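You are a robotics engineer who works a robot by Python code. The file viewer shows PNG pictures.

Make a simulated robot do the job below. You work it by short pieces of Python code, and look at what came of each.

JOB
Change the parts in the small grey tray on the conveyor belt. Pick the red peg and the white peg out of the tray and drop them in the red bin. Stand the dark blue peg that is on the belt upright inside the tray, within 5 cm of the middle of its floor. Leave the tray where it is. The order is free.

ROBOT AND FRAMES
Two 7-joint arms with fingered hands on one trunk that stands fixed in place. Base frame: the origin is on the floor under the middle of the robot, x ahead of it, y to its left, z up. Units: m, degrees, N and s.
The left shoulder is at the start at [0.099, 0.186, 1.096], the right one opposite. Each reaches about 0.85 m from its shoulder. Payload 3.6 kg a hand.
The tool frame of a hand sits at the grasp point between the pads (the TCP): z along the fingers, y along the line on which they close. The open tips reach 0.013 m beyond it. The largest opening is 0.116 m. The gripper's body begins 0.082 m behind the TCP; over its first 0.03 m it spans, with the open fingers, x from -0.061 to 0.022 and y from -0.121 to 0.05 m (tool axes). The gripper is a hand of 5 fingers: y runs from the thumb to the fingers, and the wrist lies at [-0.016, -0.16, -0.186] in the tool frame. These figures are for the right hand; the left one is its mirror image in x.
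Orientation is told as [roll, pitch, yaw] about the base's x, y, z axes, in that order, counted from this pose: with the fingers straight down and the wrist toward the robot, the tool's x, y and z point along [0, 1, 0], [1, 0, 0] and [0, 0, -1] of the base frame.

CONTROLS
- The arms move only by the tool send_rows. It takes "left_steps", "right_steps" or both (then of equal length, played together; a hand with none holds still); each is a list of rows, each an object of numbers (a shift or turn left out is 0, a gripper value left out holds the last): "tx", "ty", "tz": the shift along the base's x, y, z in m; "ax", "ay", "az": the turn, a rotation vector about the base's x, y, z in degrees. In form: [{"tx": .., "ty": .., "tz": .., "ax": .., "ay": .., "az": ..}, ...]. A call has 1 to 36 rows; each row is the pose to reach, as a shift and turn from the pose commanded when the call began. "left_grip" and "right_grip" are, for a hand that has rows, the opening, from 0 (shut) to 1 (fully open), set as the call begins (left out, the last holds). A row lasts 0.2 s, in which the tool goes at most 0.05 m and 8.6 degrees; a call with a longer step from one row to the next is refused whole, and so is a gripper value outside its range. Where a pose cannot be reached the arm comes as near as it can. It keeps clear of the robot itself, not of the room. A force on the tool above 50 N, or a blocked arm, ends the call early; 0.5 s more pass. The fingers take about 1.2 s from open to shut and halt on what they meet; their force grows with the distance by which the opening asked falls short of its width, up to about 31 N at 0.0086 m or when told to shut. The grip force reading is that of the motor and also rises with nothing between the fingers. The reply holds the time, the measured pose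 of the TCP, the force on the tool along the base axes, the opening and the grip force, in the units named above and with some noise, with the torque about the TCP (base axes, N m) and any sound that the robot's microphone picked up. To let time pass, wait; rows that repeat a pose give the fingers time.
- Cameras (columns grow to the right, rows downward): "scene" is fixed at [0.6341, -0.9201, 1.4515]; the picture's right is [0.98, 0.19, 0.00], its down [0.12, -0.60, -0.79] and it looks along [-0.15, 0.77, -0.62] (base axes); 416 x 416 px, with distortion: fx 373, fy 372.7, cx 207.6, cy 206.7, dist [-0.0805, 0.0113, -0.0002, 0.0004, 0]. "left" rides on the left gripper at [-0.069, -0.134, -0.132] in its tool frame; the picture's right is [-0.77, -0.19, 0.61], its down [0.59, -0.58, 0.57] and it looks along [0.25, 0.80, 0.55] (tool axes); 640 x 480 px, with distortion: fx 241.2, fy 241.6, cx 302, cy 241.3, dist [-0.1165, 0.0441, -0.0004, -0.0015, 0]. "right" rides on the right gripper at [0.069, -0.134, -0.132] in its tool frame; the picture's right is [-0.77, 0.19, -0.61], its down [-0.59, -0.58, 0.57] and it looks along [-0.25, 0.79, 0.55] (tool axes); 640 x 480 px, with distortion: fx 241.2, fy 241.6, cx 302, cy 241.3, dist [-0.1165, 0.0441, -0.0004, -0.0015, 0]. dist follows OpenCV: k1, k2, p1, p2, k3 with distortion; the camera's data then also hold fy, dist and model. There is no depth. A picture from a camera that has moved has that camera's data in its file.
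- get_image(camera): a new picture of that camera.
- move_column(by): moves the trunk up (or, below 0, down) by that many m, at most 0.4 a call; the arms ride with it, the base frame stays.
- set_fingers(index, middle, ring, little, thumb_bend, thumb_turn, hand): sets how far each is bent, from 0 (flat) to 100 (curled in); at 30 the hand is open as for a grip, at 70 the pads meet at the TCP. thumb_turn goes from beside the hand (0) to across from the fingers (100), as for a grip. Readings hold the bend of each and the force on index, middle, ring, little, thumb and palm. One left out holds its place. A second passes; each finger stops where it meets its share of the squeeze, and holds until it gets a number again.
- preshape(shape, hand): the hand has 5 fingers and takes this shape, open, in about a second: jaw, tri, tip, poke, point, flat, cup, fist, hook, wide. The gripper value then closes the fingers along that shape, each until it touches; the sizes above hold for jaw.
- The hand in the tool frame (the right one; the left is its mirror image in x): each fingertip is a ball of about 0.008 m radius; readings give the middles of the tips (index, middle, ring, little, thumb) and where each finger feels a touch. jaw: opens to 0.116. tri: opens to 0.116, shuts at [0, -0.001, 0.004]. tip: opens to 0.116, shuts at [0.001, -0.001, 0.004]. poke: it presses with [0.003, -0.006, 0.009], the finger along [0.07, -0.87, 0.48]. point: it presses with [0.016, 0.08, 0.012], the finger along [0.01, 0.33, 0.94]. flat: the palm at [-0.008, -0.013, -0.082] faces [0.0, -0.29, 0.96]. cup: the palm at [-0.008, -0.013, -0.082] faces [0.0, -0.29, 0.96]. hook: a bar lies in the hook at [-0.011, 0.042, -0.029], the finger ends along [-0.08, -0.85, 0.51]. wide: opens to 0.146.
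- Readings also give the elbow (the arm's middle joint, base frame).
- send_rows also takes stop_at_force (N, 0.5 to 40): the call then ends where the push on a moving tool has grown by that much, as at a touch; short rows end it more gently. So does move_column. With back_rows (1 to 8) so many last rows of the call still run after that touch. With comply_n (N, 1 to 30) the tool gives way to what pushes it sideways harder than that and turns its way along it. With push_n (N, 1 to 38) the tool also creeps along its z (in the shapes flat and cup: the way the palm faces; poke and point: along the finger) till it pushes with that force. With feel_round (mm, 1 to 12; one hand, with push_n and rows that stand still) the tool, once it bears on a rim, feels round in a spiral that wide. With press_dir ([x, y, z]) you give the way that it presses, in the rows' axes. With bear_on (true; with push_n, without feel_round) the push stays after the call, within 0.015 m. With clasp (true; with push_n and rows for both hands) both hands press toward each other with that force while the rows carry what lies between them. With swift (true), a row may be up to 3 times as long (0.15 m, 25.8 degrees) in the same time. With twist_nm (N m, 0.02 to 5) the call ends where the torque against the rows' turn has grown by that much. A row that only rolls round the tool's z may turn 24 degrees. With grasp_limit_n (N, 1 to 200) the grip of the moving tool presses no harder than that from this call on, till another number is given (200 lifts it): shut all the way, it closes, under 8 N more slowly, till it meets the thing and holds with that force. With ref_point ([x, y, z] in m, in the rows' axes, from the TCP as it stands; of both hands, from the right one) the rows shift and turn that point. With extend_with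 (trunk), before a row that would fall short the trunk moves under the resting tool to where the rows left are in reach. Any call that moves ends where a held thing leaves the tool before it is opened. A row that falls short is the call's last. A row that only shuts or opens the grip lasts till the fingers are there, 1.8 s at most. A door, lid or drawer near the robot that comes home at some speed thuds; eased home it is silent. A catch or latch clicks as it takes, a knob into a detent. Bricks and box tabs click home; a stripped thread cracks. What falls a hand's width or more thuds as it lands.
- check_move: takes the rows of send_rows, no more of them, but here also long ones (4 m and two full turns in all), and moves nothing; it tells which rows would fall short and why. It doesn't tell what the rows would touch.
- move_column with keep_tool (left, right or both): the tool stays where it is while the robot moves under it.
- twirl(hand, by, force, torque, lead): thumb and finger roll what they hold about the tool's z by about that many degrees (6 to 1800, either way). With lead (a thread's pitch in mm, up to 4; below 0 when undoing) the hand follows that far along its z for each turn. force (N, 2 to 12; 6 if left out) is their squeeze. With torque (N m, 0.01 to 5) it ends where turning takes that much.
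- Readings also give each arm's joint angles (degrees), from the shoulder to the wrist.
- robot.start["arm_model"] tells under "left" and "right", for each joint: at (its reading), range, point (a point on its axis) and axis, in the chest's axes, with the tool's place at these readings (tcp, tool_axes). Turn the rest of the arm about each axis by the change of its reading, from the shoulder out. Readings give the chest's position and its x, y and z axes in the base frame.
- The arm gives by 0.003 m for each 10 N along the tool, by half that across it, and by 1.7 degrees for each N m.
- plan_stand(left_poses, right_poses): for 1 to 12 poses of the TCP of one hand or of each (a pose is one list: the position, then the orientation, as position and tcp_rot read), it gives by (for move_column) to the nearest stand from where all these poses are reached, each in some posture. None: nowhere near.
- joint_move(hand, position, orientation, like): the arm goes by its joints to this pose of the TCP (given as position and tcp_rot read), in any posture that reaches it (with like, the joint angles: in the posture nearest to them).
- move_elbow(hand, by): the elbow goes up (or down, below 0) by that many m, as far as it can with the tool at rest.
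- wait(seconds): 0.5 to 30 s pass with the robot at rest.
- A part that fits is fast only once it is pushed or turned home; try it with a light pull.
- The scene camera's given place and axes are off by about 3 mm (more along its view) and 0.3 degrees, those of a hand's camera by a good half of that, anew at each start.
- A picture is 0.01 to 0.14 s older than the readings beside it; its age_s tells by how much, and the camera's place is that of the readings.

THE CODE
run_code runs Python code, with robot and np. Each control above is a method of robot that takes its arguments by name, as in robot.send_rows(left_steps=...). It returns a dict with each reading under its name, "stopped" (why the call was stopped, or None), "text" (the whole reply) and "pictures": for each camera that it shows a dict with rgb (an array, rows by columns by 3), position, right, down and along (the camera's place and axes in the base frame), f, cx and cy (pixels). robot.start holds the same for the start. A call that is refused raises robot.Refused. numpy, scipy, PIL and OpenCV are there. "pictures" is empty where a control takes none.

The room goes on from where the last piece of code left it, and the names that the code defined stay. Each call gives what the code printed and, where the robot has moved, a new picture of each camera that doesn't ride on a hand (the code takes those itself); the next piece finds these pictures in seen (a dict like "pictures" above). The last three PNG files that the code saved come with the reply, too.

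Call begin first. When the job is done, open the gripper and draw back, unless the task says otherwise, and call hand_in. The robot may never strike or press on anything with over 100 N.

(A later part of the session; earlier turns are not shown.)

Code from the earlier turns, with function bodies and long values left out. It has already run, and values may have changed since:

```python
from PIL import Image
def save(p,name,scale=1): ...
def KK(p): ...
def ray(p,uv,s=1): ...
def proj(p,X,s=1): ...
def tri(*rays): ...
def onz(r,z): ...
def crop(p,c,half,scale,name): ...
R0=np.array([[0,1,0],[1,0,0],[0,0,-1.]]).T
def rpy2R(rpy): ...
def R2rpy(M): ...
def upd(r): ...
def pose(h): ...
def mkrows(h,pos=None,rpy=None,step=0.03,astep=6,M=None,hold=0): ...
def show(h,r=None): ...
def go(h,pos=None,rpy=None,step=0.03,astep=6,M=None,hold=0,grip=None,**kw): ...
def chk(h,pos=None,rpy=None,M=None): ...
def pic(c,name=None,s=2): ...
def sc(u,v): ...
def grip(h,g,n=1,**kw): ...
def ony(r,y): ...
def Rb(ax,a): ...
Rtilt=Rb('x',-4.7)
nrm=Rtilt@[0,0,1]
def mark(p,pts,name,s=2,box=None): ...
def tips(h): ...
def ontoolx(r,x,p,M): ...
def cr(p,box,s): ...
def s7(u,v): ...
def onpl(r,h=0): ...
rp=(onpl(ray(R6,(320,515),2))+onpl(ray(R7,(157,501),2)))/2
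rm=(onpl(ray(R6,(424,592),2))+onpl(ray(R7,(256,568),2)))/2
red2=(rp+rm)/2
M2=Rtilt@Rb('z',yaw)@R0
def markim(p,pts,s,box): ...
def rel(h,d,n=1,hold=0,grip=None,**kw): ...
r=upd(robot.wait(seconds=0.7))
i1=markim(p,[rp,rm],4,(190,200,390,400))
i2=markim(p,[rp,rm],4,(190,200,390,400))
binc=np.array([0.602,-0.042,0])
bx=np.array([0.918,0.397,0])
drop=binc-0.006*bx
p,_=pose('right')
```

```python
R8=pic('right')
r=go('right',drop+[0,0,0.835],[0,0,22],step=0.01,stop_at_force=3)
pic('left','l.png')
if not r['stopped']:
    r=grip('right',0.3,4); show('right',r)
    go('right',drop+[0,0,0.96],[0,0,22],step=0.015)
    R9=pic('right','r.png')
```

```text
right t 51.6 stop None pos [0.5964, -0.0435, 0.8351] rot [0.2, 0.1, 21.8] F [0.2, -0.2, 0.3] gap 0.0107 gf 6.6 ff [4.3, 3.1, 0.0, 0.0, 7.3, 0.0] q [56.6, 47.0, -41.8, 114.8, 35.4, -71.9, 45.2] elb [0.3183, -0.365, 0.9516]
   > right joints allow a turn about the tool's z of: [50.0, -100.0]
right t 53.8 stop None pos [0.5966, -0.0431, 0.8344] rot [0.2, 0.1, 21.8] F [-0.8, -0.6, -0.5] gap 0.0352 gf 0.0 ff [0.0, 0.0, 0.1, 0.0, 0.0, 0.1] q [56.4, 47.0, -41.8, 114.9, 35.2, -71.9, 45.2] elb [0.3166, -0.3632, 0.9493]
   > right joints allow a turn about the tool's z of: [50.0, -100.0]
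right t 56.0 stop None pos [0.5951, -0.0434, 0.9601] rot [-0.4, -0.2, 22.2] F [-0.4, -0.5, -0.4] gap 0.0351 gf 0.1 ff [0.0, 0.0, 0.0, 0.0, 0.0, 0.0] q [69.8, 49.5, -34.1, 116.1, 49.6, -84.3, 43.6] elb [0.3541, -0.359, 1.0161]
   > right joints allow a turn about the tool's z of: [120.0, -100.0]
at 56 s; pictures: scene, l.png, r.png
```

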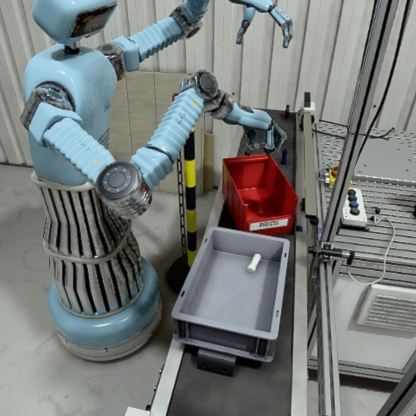

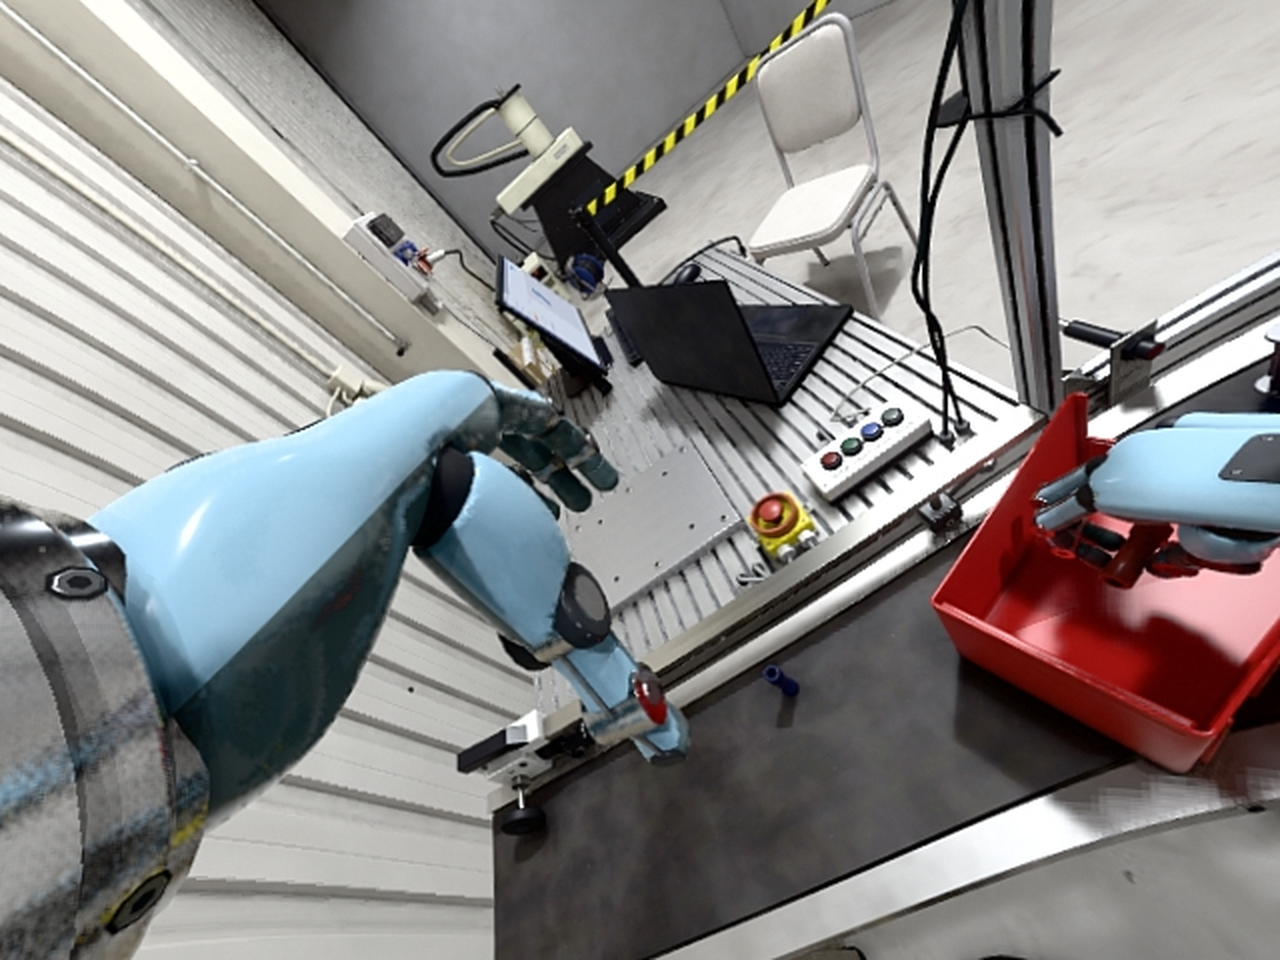

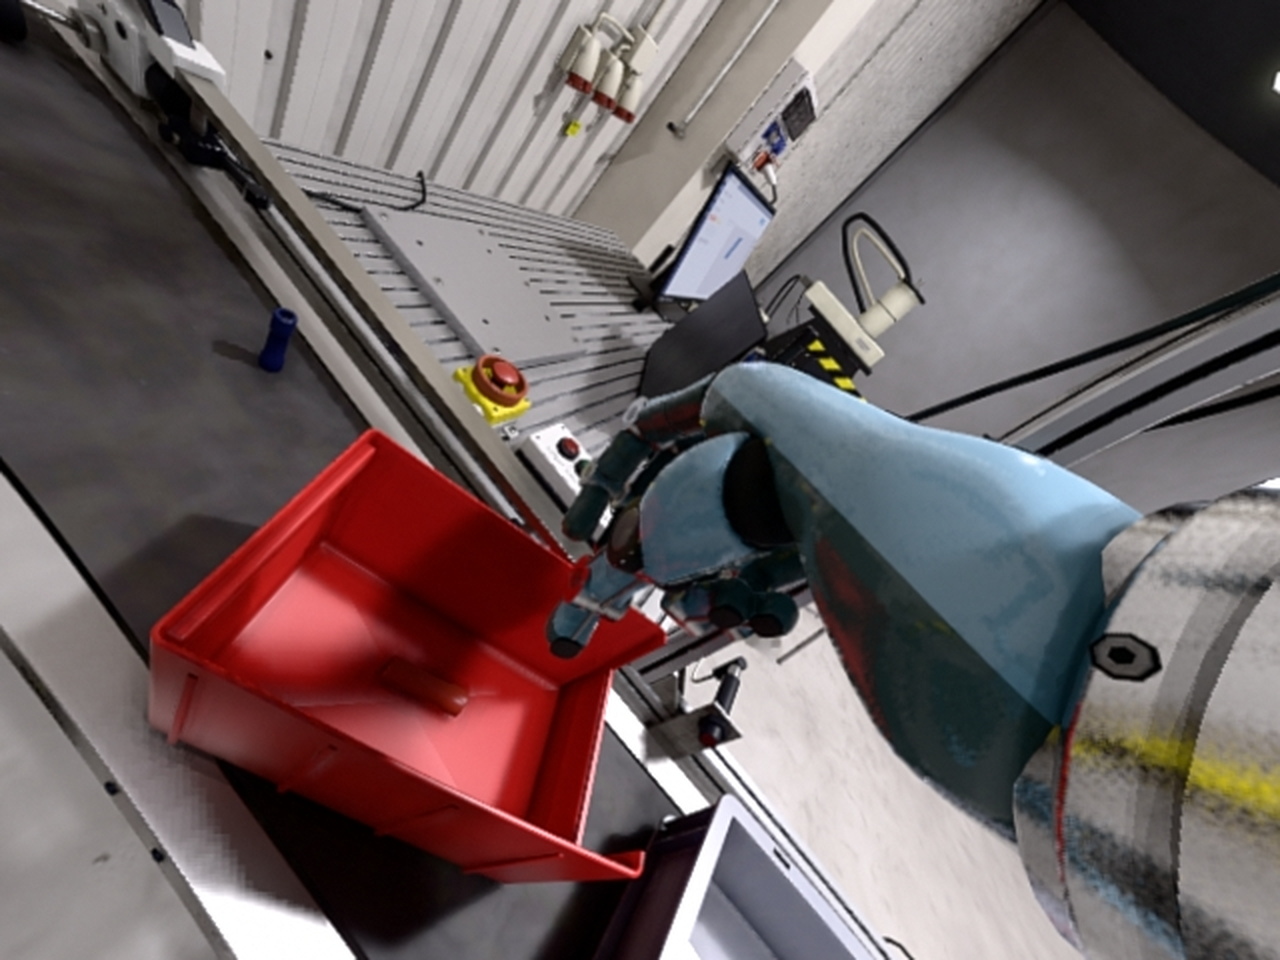

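```python
S9=pic('scene'); print(crop(S9,(258,262),30,14,'a.png'))
go('right',[0.60,-0.33,0.95],M=M2,step=0.03,astep=5,grip=0.38)
go('right',[0.60,-0.33,0.89],M=M2,step=0.015)
R10=pic('right'); print(crop(R10,(200,260),100,5,'b.png'))
```

```text
(228, 232)
right t 58.6 stop None pos [0.6019, -0.3307, 0.9498] rot [-4.5, -0.8, -11.4] F [0.3, -0.2, 0.1] gap 0.043 gf 0.1 ff [0.0, 0.1, 0.1, 0.1, 0.1, 0.1] q [47.3, 77.9, -18.6, 115.3, 48.8, -80.6, 50.8] elb [0.2223, -0.4703, 1.0479]
   > right joints allow a turn about the tool's z of: [120.0, -100.0]
right t 59.9 stop None pos [0.6, -0.3297, 0.8904] rot [-4.7, -0.7, -10.9] F [-0.2, 0.4, -0.3] gap 0.043 gf 0.1 ff [0.1, 0.0, 0.0, 0.1, 0.0, 0.1] q [40.2, 75.3, -20.7, 116.3, 41.5, -75.2, 53.4] elb [0.2114, -0.4744, 1.0232]
   > right joints allow a turn about the tool's z of: [40.0, -100.0]
(100, 160)
at 60 s; pictures: scene, a.png, b.png
```

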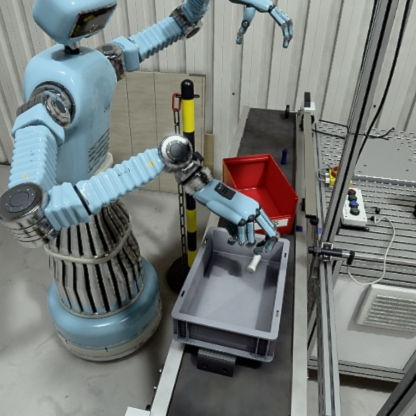

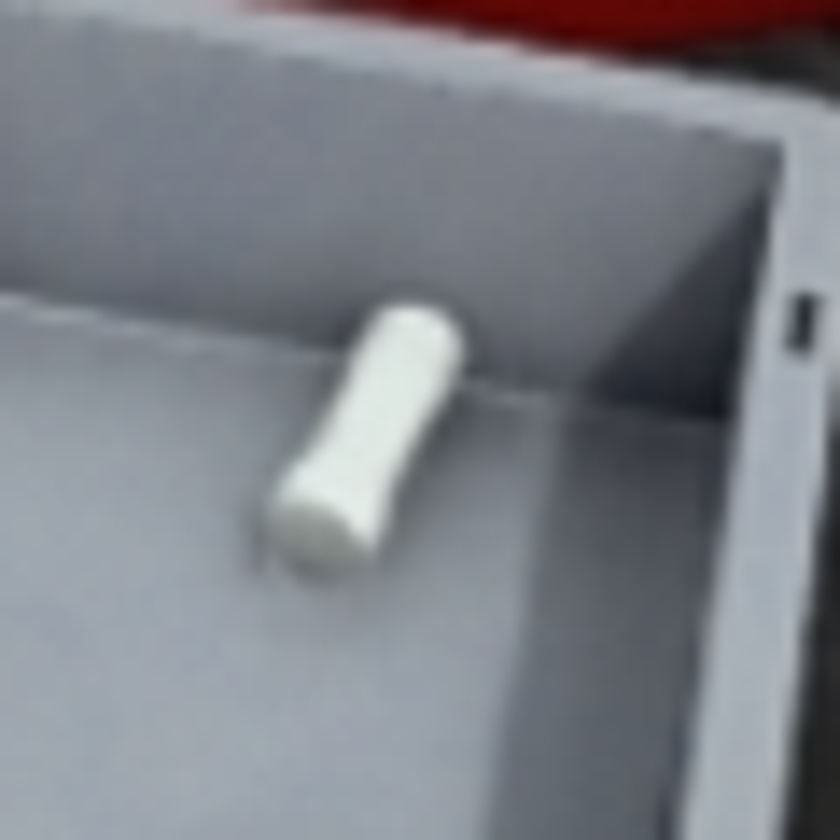

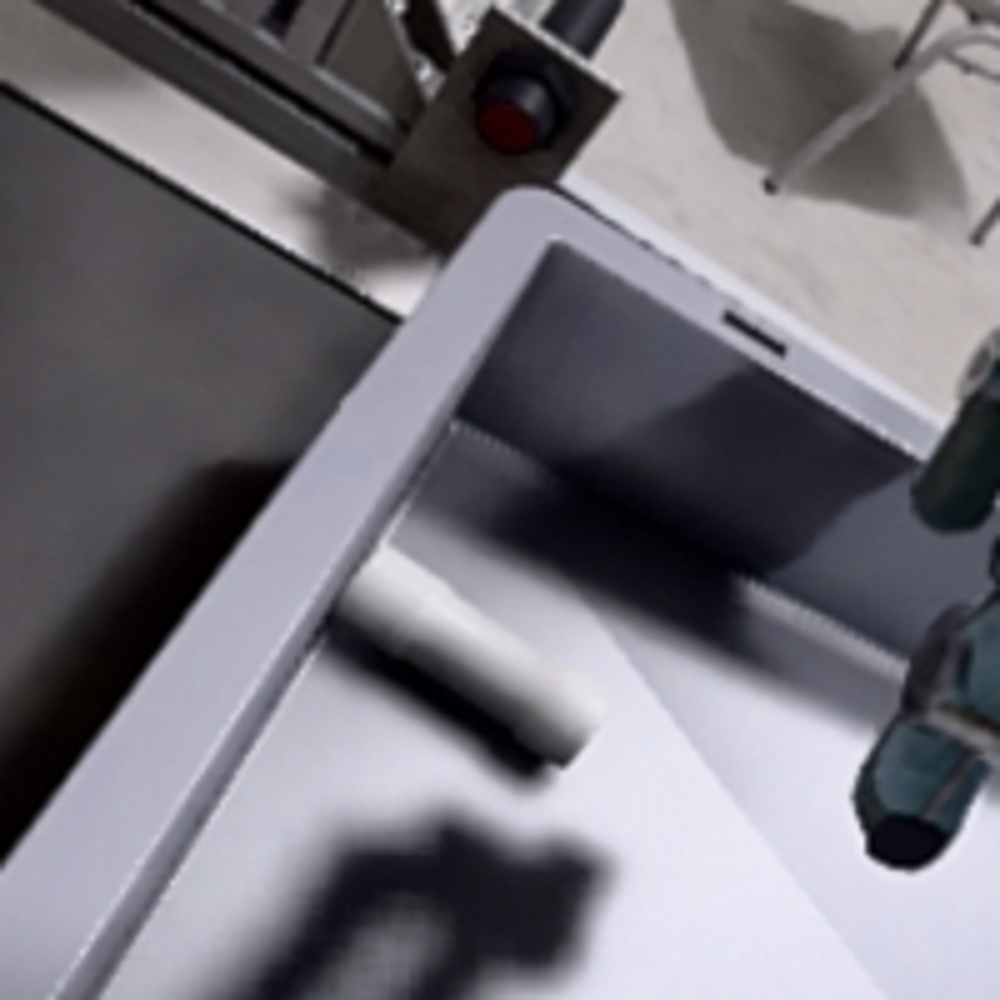

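```python
def s9(u,v): return ray(S9,(228+u/14-.5,232+v/14-.5))
def r10(u,v): return ray(R10,(100+u/5-.5,160+v/5-.5))
wp=tri(s9(416,347),r10(358,578)); wm=tri(s9(318,540),r10(586,733)); print(wp,wm)
print(onpl(r10(358,578)),onpl(r10(586,733)))
print('rim corner',tri(s9(785,143),r10(557,238)))
print('floor corner',onpl(r10(455,422),-0.0095),onpl(r10(905,665),-0.0095),onpl(r10(85,990),-0.0095))
print('rim',onpl(r10(557,238),0.056),onpl(r10(920,462),0.056),onpl(r10(55,990),0.056))
```

```text
(array([ 0.6288, -0.25  ,  0.7793]), array([0.0012, 0.0012])) (array([ 0.6163, -0.3051,  0.7847]), array([0.0007, 0.0007]))
[ 0.6284 -0.2492  0.782 ] [ 0.6159 -0.3043  0.7866]
rim corner (array([ 0.6868, -0.2465,  0.837 ]), array([0.0012, 0.0012]))
floor corner [ 0.6846 -0.2527  0.7728] [ 0.6769 -0.3862  0.7838] [ 0.5449 -0.2429  0.772 ]
rim [ 0.6872 -0.2459  0.838 ] [ 0.681  -0.3405  0.8457] [ 0.5271 -0.2356  0.8371]
at 60 s; pictures: none, as the robot has not moved
```

```python
wpp,wmm=onpl(r10(358,578)),onpl(r10(586,733))
wc=(wpp+wmm)/2
Mw=Rtilt@Rb('z',-9)@Rb('y',-4)@R0
Mflat=Rtilt@Rb('z',-9)@R0
gw=wc-0.004*Mflat[:,0]-0.008*Mflat[:,1]
print(wc,gw,R2rpy(Mw))
chk('right',gw+nrm*0.005,M=Mw)
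go('right',gw+nrm*0.09,M=Mw,step=0.015)
ims=[];ims2=[]
for h in [0.055,0.03,0.02]:
    r=go('right',gw+nrm*h,M=Mw,step=0.008,stop_at_force=2.5)
    p=pic('right'); ims.append(markim(p,[wpp,wmm],3,(190,180,390,380)))
    ims2.append(cr(pic('scene'),(200,200,300,300),6))
    if r['stopped']: break
Image.fromarray(np.vstack([np.hstack(ims),np.hstack(ims2)])).save('a.png')
```

```text
[ 0.6222 -0.2767  0.7843] [ 0.6136 -0.2794  0.7845] [-4.6578 -4.7213 -8.6456]
every row is in reach
right fingertips at the last pose, as now bent (base frame): [[0.644, -0.275, 0.786], [0.64, -0.293, 0.789], [0.579, -0.295, 0.841], [0.574, -0.306, 0.85], [0.584, -0.275, 0.782]]
right t 61.3 stop None pos [0.6129, -0.2725, 0.8738] rot [-4.5, -4.9, -8.7] F [-0.5, -0.8, -0.2] gap 0.043 gf 0.1 ff [0.0, 0.1, 0.0, 0.1, 0.1, 0.1] q [44.0, 67.4, -27.6, 119.3, 29.9, -77.8, 58.4] elb [0.2384, -0.4513, 0.9883]
   > right joints allow a turn about the tool's z of: [40.0, -110.0]
right t 63.2 stop None pos [0.6139, -0.2757, 0.8396] rot [-4.4, -4.9, -8.7] F [0.8, 0.6, 0.5] gap 0.043 gf 0.2 ff [0.0, 0.0, 0.0, 0.1, 0.0, 0.0] q [40.5, 65.6, -29.1, 117.6, 25.4, -74.3, 59.2] elb [0.2329, -0.4488, 0.9726]
   > right joints allow a turn about the tool's z of: [40.0, -40.0]
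right t 64.6 stop None pos [0.6126, -0.2762, 0.814] rot [-5.1, -4.5, -8.7] F [0.0, 1.3, 0.2] gap 0.043 gf 0.0 ff [0.0, 0.0, 0.0, 0.0, 0.0, 0.0] q [38.6, 64.0, -30.6, 116.1, 22.2, -72.4, 59.4] elb [0.2282, -0.4469, 0.961]
   > right joints allow a turn about the tool's z of: [50.0, -40.0]
right t 65.5 stop None pos [0.6141, -0.2768, 0.804] rot [-4.5, -4.8, -8.7] F [0.0, 0.7, 0.4] gap 0.043 gf 0.0 ff [0.0, 0.1, 0.1, 0.0, 0.0, 0.1] q [37.3, 63.5, -30.7, 115.4, 20.9, -70.6, 60.0] elb [0.2249, -0.445, 0.9597]
   > right joints allow a turn about the tool's z of: [50.0, -30.0]
at 66 s; pictures: scene, _m.png, a.png
```

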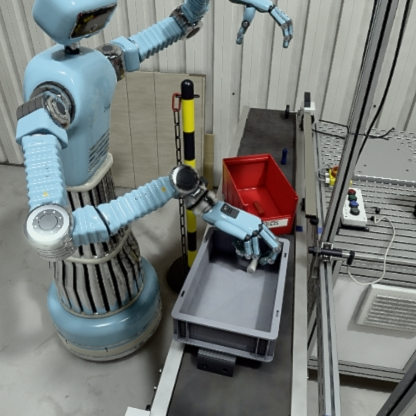

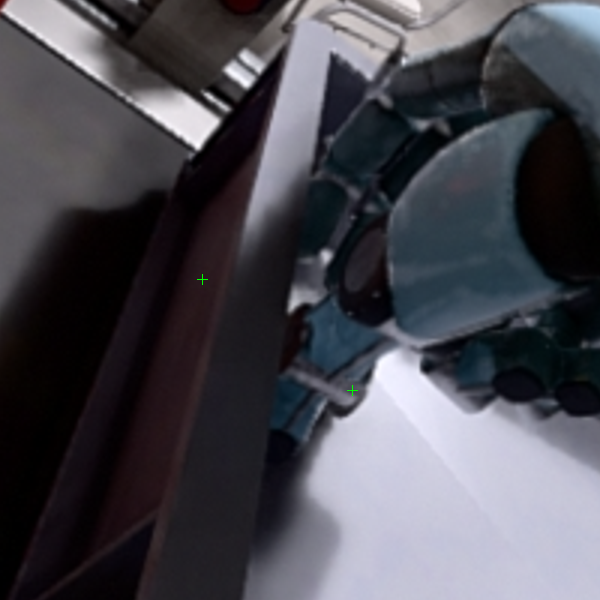

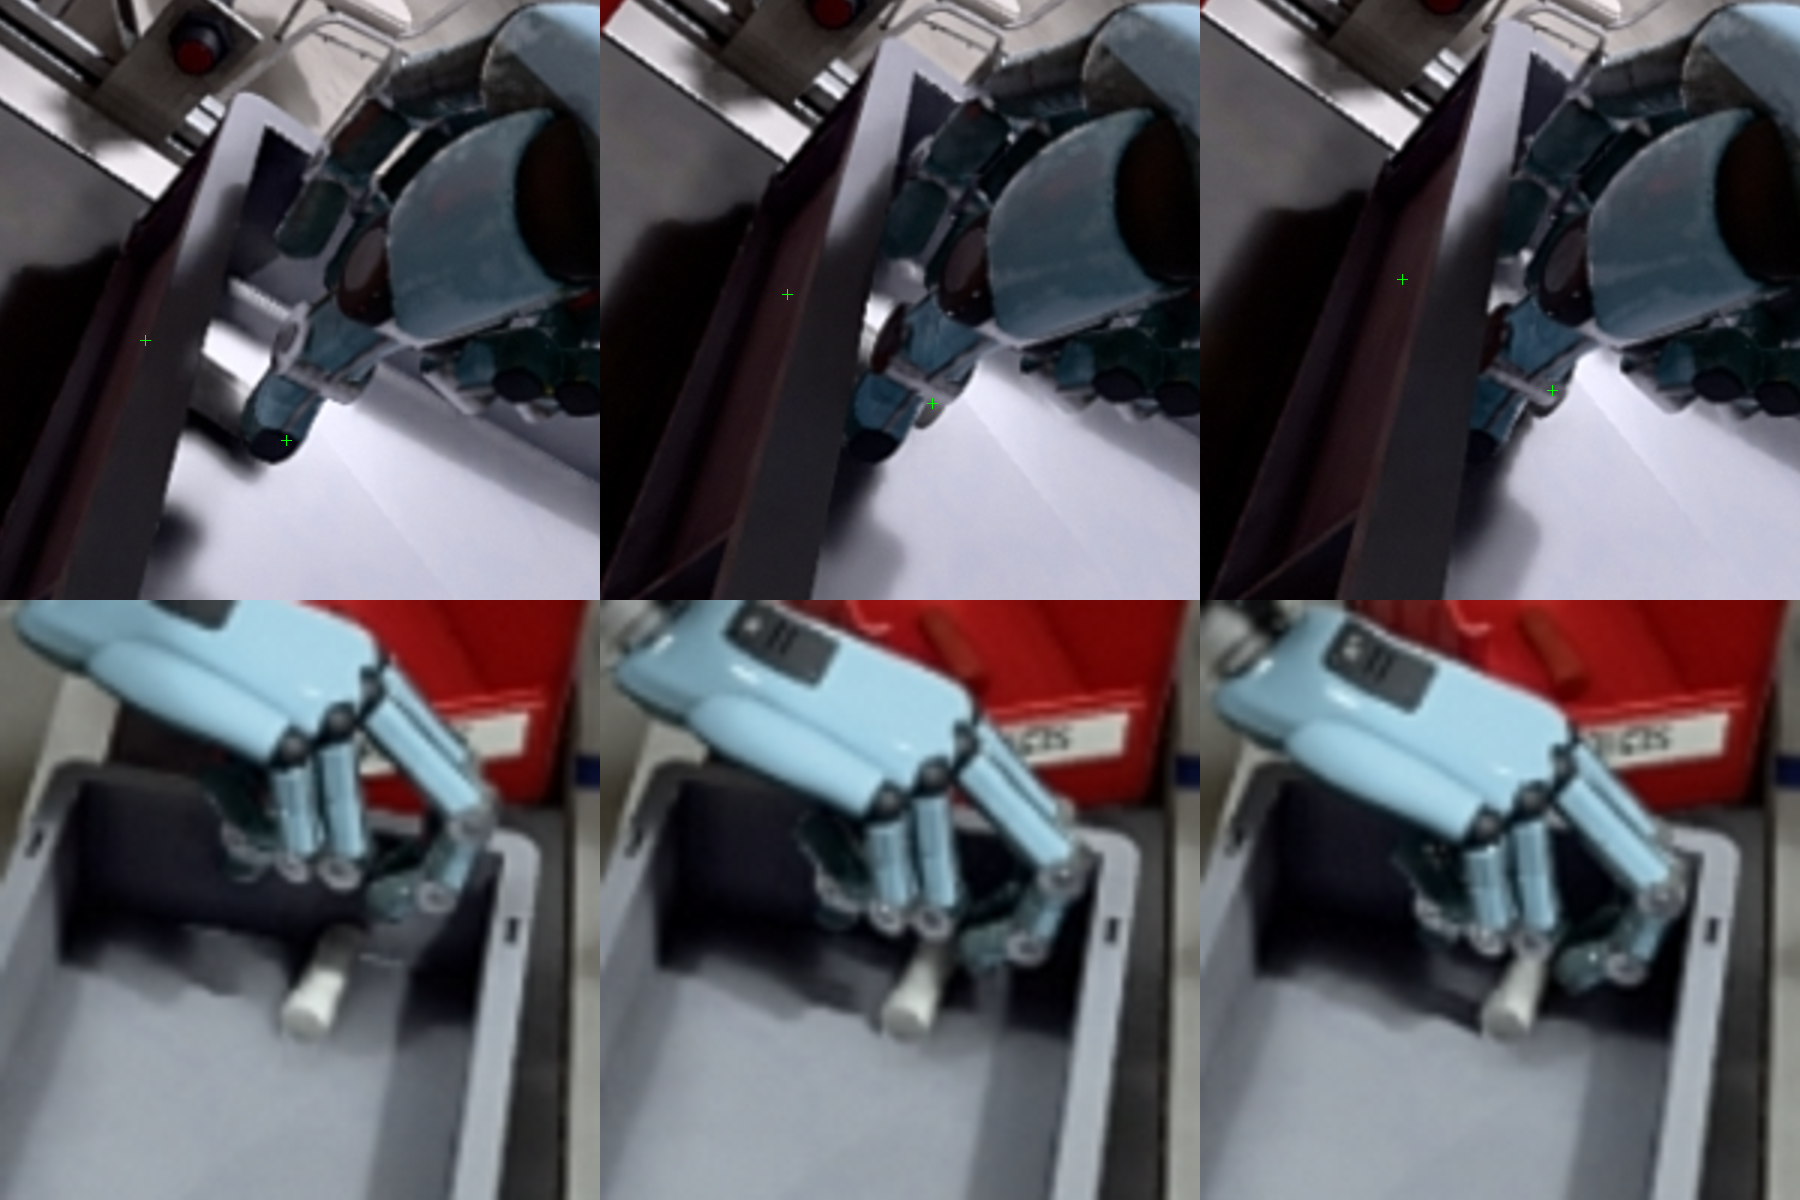

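```python
r=go('right',gw+nrm*0.009,M=Mw,step=0.003,stop_at_force=2.5,hold=2)
if not r['stopped']:
    r=rel('right',-nrm*0.007,n=10,stop_at_force=2,hold=2)
print('h',(pose('right')[0]-gw)@nrm)
Image.fromarray(np.hstack([markim(pic('right'),[wpp,wmm],3,(190,180,390,380)),cr(pic('scene'),(200,200,300,300),6)])).save('a.png')
```

```text
right t 66.9 stop None pos [0.6138, -0.2798, 0.7947] rot [-4.5, -5.0, -8.7] F [-0.3, 0.3, 0.3] gap 0.043 gf 0.0 ff [0.0, 0.0, 0.1, 0.0, 0.1, 0.0] q [36.3, 62.9, -31.1, 114.6, 19.6, -69.3, 60.2] elb [0.2252, -0.4436, 0.9513]
   > right joints allow a turn about the tool's z of: [50.0, -30.0]
right t 69.8 stop stopped in row 12 (right hand): the force on the tool changed by as much as was asked; the commanded pose now lies on the row's line, as far along as the tool got pos [0.6145, -0.279, 0.7893] rot [-4.5, -4.8, -8.6] F [1.2, 1.3, 1.3] gap 0.0442 gf 0.0 ff [0.0, 0.0, 0.1, 0.0, 1.6, 0.0] q [36.0, 62.4, -31.3, 113.9, 18.9, -68.7, 60.3] elb [0.2249, -0.4425, 0.9483]
   > right joints allow a turn about the tool's z of: [50.0, -30.0]
   > stopped in row 12 (right hand): the force on the tool changed by as much as was asked; the commanded pose now lies on the row's line, as far along as the tool got
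h 0.004784527521619833
at 70 s; pictures: scene, _m.png, a.png
```

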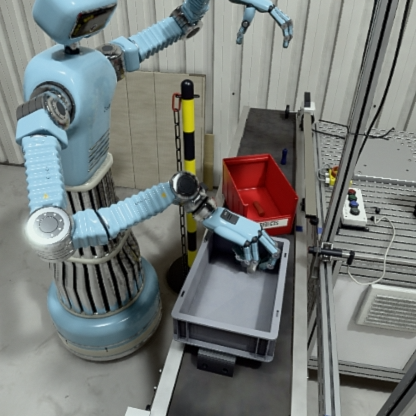

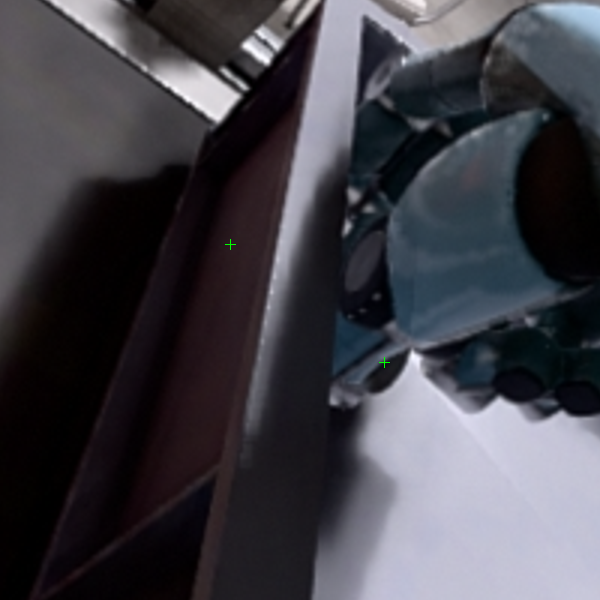

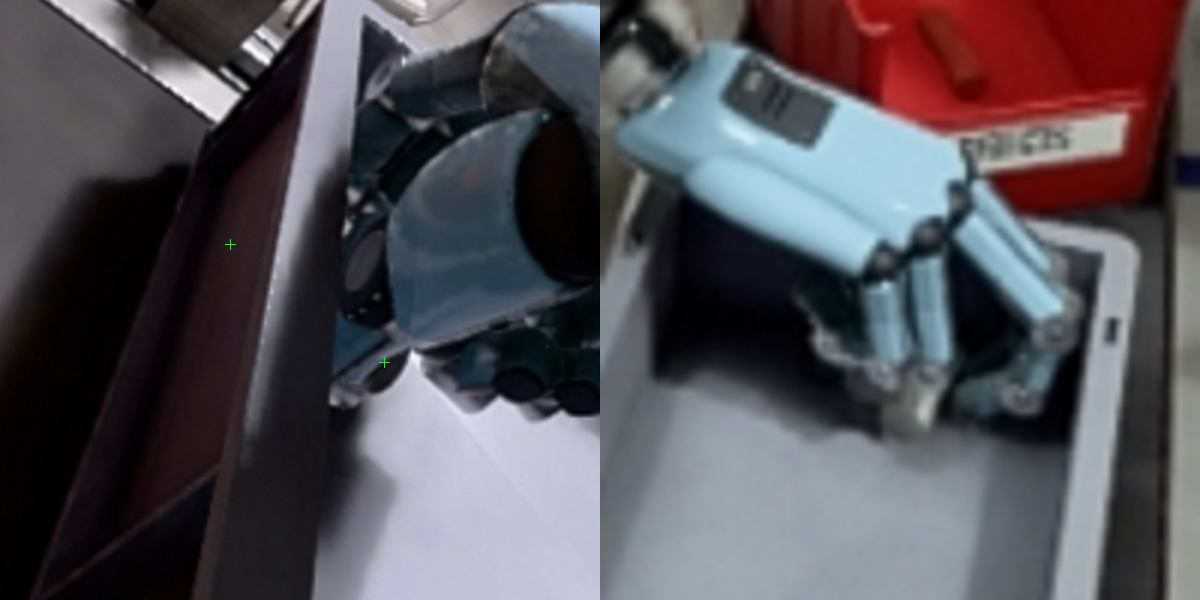

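```python
rel('right',nrm*0.001+Mflat[:,1]*0.003,n=2,hold=1,grip=0.31)
r=grip('right',0.0,3,grasp_limit_n=7); show('right',r); print(r['right_fingertips'])
r=upd(robot.wait(seconds=0.7)); show('right',r); print(r['right_fingertips'])
i1=cr(pic('scene'),(200,200,300,300),6)
rel('right',nrm*0.02+np.array([-0.004,-0.008,0]),n=5,hold=1,stop_at_force=5)
i2=cr(pic('scene'),(200,200,300,300),6)
Image.fromarray(np.hstack([i1,i2,markim(pic('right'),[wpp,wmm],3,(190,180,390,380))])).save('a.png')
```

```text
right t 70.9 stop None pos [0.618, -0.2801, 0.7881] rot [-4.4, -4.9, -8.7] F [-0.1, 0.5, 0.2] gap 0.0349 gf 0.0 ff [0.0, 0.2, 0.0, 0.0, 0.1, 0.0] q [36.3, 62.2, -31.4, 113.4, 19.0, -68.5, 60.0] elb [0.223, -0.4414, 0.9464]
   > right joints allow a turn about the tool's z of: [50.0, -30.0]
right t 73.0 stop None pos [0.618, -0.2802, 0.7883] rot [-4.5, -4.8, -8.7] F [0.1, -0.7, 0.8] gap 0.0099 gf 6.8 ff [3.5, 3.2, 0.0, 0.0, 7.4, 0.1] q [36.3, 62.2, -31.4, 113.3, 19.1, -68.5, 60.0] elb [0.2213, -0.4421, 0.9485]
   > right joints allow a turn about the tool's z of: [50.0, -30.0]
[[0.01, 0.0121, 0.005], [-0.0094, 0.0119, 0.0051], [-0.0259, -0.0282, -0.0617], [-0.0369, -0.0278, -0.0693], [0.0, -0.0173, 0.0033]]
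right t 73.7 stop None pos [0.618, -0.2801, 0.7883] rot [-4.5, -4.8, -8.7] F [-0.6, -0.2, 0.5] gap 0.0099 gf 7.1 ff [3.5, 3.2, 0.0, 0.1, 7.3, 0.0] q [36.3, 62.2, -31.4, 113.4, 19.1, -68.5, 60.0] elb [0.2255, -0.4434, 0.9479]
[[0.01, 0.0121, 0.005], [-0.0094, 0.0119, 0.0051], [-0.0262, -0.0259, -0.0652], [-0.038, -0.0269, -0.0721], [0.0, -0.0173, 0.0033]]
right t 75.1 stop None pos [0.6126, -0.287, 0.808] rot [-4.4, -4.9, -8.7] F [-0.1, -0.2, -0.3] gap 0.0099 gf 7.2 ff [3.5, 3.2, 0.0, 0.0, 6.8, 0.0] q [36.4, 64.8, -29.3, 115.5, 22.1, -69.6, 59.4] elb [0.2189, -0.4504, 0.9621]
   > right joints allow a turn about the tool's z of: [50.0, -30.0]
at 75 s; pictures: scene, _m.png, a.png
```

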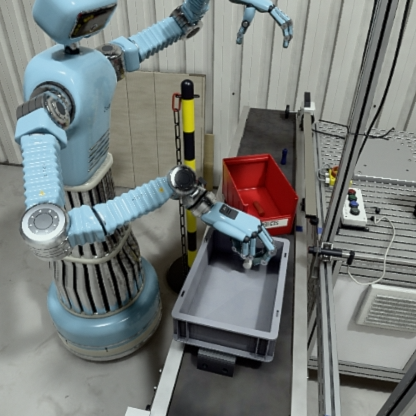

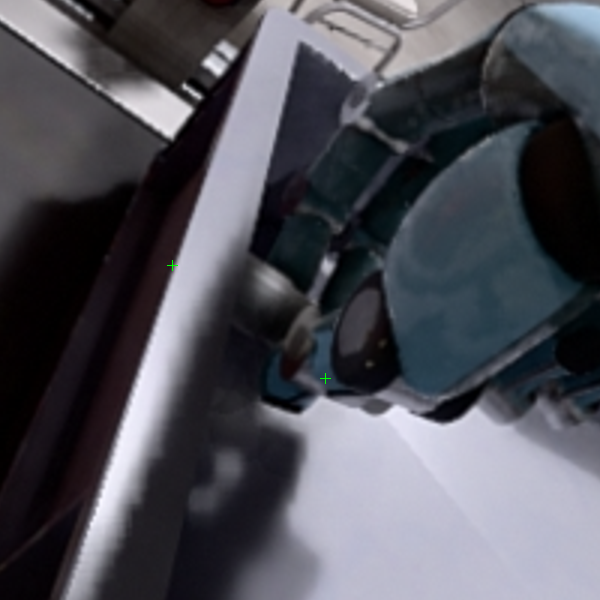

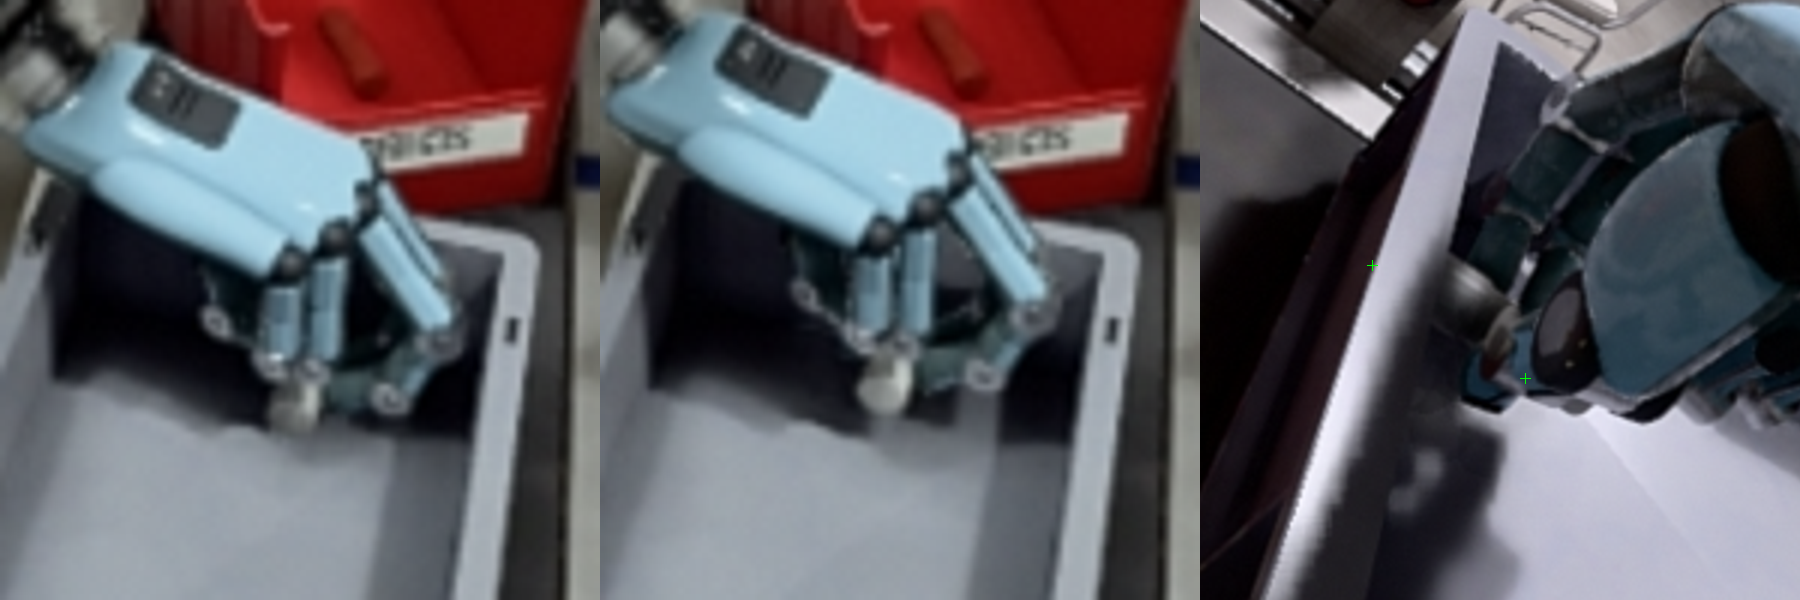

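```python
go('right',[0.605,-0.295,0.95],M=Mw,step=0.02)
by=np.array([-0.397,0.918,0])
drop2=drop+0.045*by
chk('right',drop2+[0,0,0.95],[0,0,22])
go('right',drop2+[0,0,0.95],[0,0,22],step=0.025,astep=4)
R11=pic('right','r.png')
r=go('right',drop2+[0,0,0.835],[0,0,22],step=0.01,stop_at_force=3)
pic('left','l.png');
```

```text
right t 77.2 stop None pos [0.6055, -0.2955, 0.95] rot [-4.7, -4.5, -8.8] F [-0.5, -0.1, 0.5] gap 0.0099 gf 7.0 ff [3.5, 3.2, 0.0, 0.0, 6.7, 0.0] q [48.6, 74.1, -20.3, 119.7, 43.0, -81.8, 53.3] elb [0.2358, -0.4621, 1.0349]
   > right joints allow a turn about the tool's z of: [120.0, -110.0]
every row is in reach
right fingertips at the last pose, as now bent (base frame): [[0.586, 0.012, 0.946], [0.593, -0.006, 0.946], [0.565, -0.036, 1.016], [0.567, -0.048, 1.023], [0.563, -0.009, 0.948]]
right t 80.2 stop None pos [0.5781, -0.0028, 0.9518] rot [-0.1, -0.3, 22.0] F [-0.8, 0.0, -0.5] gap 0.0114 gf 7.3 ff [3.5, 2.9, 0.0, 0.1, 6.4, 0.0] q [71.7, 43.6, -37.5, 118.2, 44.6, -88.6, 49.3] elb [0.3679, -0.3293, 1.0017]
   > right joints allow a turn about the tool's z of: [110.0, -100.0]
right t 85.3 stop None pos [0.5801, -0.0027, 0.8338] rot [0.0, 0.0, 22.0] F [0.0, 0.5, -0.6] gap 0.0114 gf 7.4 ff [3.5, 2.9, 0.0, 0.1, 6.6, 0.1] q [59.1, 42.0, -45.6, 116.5, 30.9, -76.7, 50.1] elb [0.3314, -0.3348, 0.9389]
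   > right joints allow a turn about the tool's z of: [40.0, -100.0]
at 85 s; pictures: scene, r.png, l.png
```

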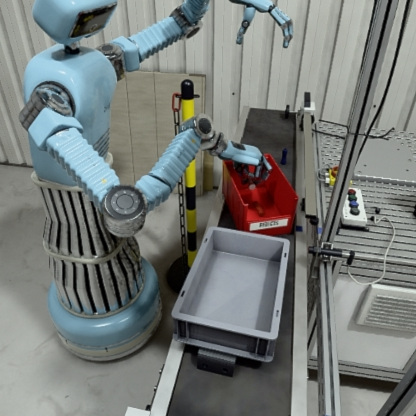

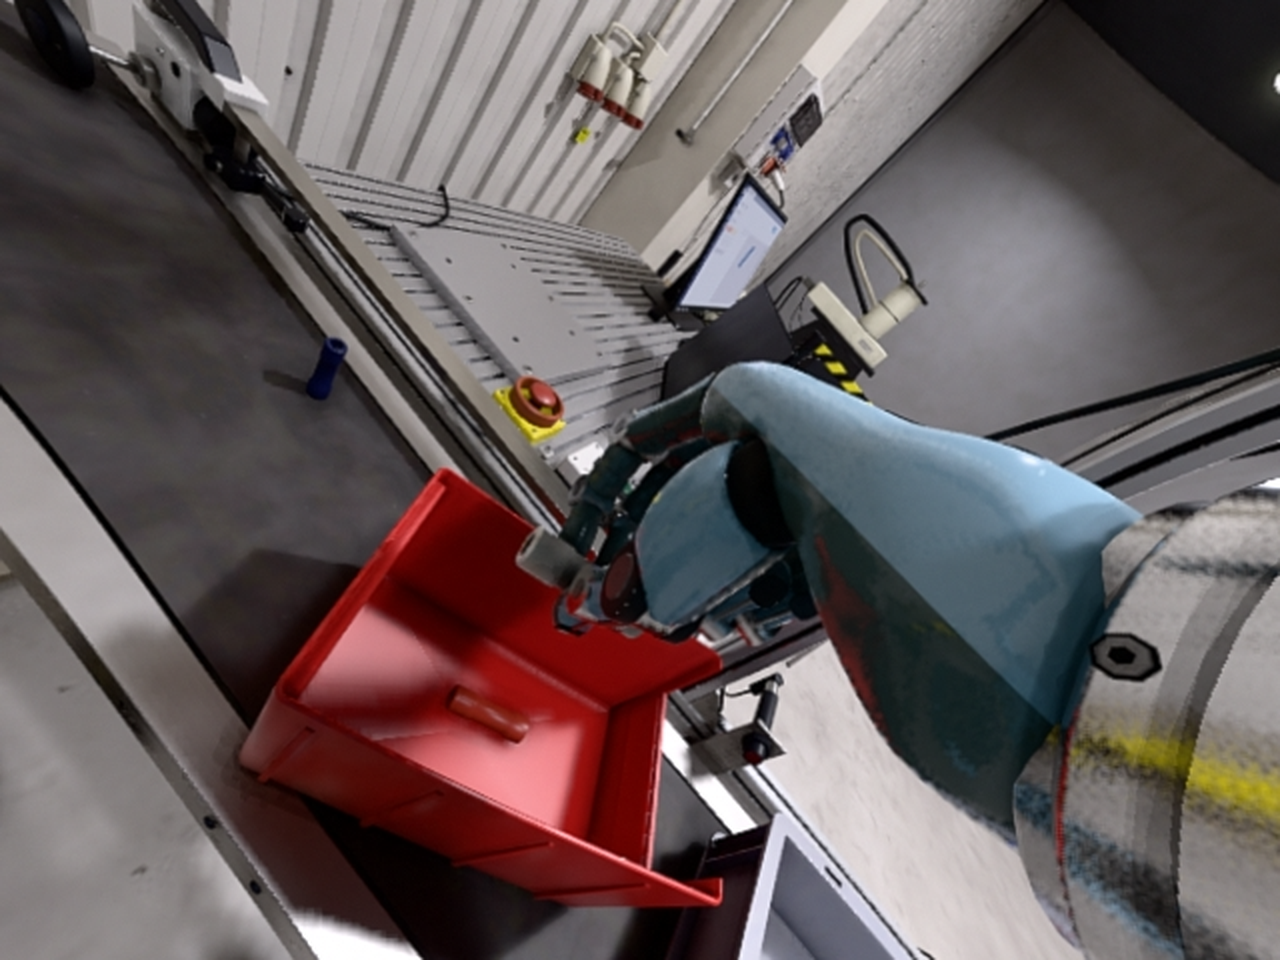

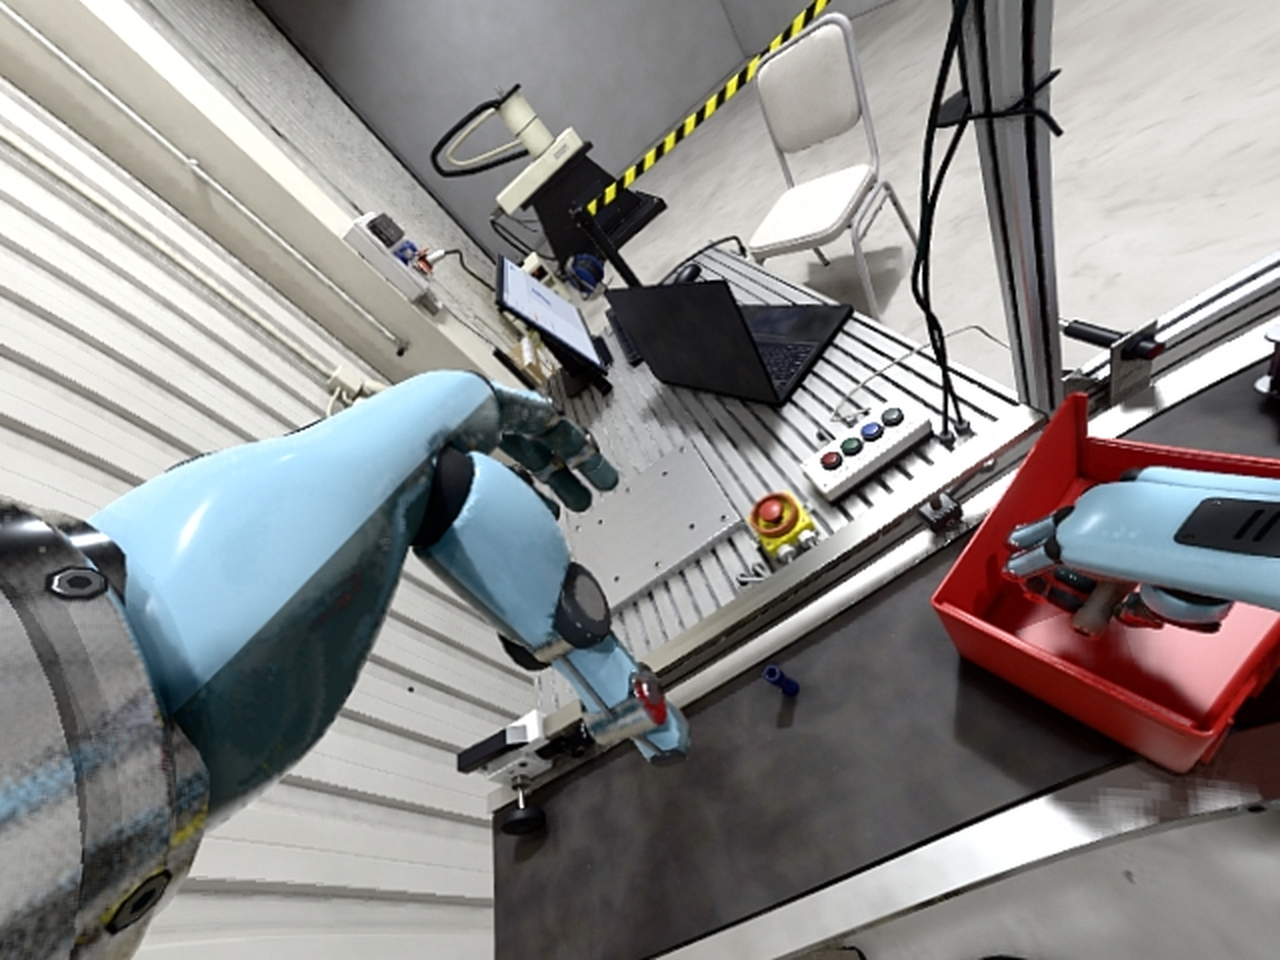

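```python
r=grip('right',0.3,4); show('right',r)
go('right',drop2+[0,0,0.97],[0,0,22],step=0.015)
R12=pic('right','r.png')
blue=np.array([0.675,0.2524,0.757])
for yaw in [30,45,60,75]:
    for pit in [0,-15]:
        print(yaw,pit,robot.check_move(right_steps=mkrows('right',blue+[0,0,0.045],[0,pit,yaw]))['text'][:400])
```

```text
right t 87.4 stop None pos [0.58, -0.0028, 0.834] rot [0.0, 0.0, 22.0] F [0.4, 0.3, 0.0] gap 0.0351 gf 0.0 ff [0.0, 0.1, 0.1, 0.1, 0.0, 0.0] q [59.1, 42.0, -45.6, 116.6, 30.9, -76.7, 50.1] elb [0.3314, -0.3348, 0.9389]
   > right joints allow a turn about the tool's z of: [40.0, -100.0]
right t 90.0 stop None pos [0.5781, -0.0034, 0.971] rot [0.0, 0.0, 22.0] F [0.4, 0.4, 0.1] gap 0.0351 gf 0.1 ff [0.1, 0.0, 0.1, 0.1, 0.0, 0.0] q [74.0, 43.9, -36.5, 117.3, 47.3, -89.9, 49.1] elb [0.3725, -0.3209, 1.0186]
   > right joints allow a turn about the tool's z of: [110.0, -100.0]
30 0 every row is in reach
right fingertips at the last pose, as now bent (base frame): [[0.691, 0.273, 0.796], [0.701, 0.257, 0.797], [0.664, 0.218, 0.852], [0.668, 0.206, 0.861], [0.652, 0.24, 0.797]]
30 -15 every row is in reach
right fingertips at the last pose, as now bent (base frame): [[0.692, 0.274, 0.803], [0.701, 0.257, 0.804], [0.653, 0.212, 0.843], [0.655, 0.199, 0.852], [0.654, 0.241, 0.791]]
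45 0 every row is in reach
right fingertips at the last pose, as now bent (base frame): [[0.686, 0.277, 0.796], [0.699, 0.264, 0.797], [0.673, 0.216, 0.852], [0.68, 0.206, 0.861], [0.656, 0.235, 0.797]]
45 -15 every row is in reach
right fingertips at the last pose, as now bent (base frame): [[0.686, 0.277, 0.803], [0.699, 0.264, 0.804], [0.664, 0.208, 0.843], [0.67, 0.196, 0.852], [0.657, 0.236, 0.791]]
60 0 every row is in reach
right fingertips at the last pose, as now bent (base frame): [[0.679, 0.279, 0.796], [0.696, 0.27, 0.797], [0.683, 0.217, 0.852], [0.692, 0.209, 0.861], [0.661, 0.23, 0.797]]
60 -15 every row is in reach
right fingertips at the last pose, as now bent (base frame): [[0.679, 0.28, 0.803], [0.696, 0.27, 0.804], [0.677, 0.207, 0.843], [0.685, 0.197, 0.852], [0.662, 0.232, 0.791]]
75 0 right hand would fall short: row 11 (row 11: the arm is stretched; short by 0.022 m and 4.0 degrees; the last pose is in reach with the trunk moved by -0.05 m; with extend_with the robot looks for a place from which the rows are in reach)
right fingertips at the last pose, as now bent (base frame): [[0.672, 0.279, 0.796], [0.69, 0.275, 0.797], [0.692, 0.221, 0.852], [0.703, 0.216, 0.861], [0.668, 
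75 -15 right hand would fall short: row 11 (row 11: the arm is stretched; short by 0.005 m and 1.0 degrees; the last pose is in reach with the trunk moved by -0.1 m; with extend_with the robot looks for a place from which the rows are in reach)
right fingertips at the last pose, as now bent (base frame): [[0.672, 0.28, 0.803], [0.691, 0.275, 0.804], [0.689, 0.209, 0.843], [0.699, 0.201, 0.852], [0.668, 0
at 90 s; pictures: scene, r.png
```

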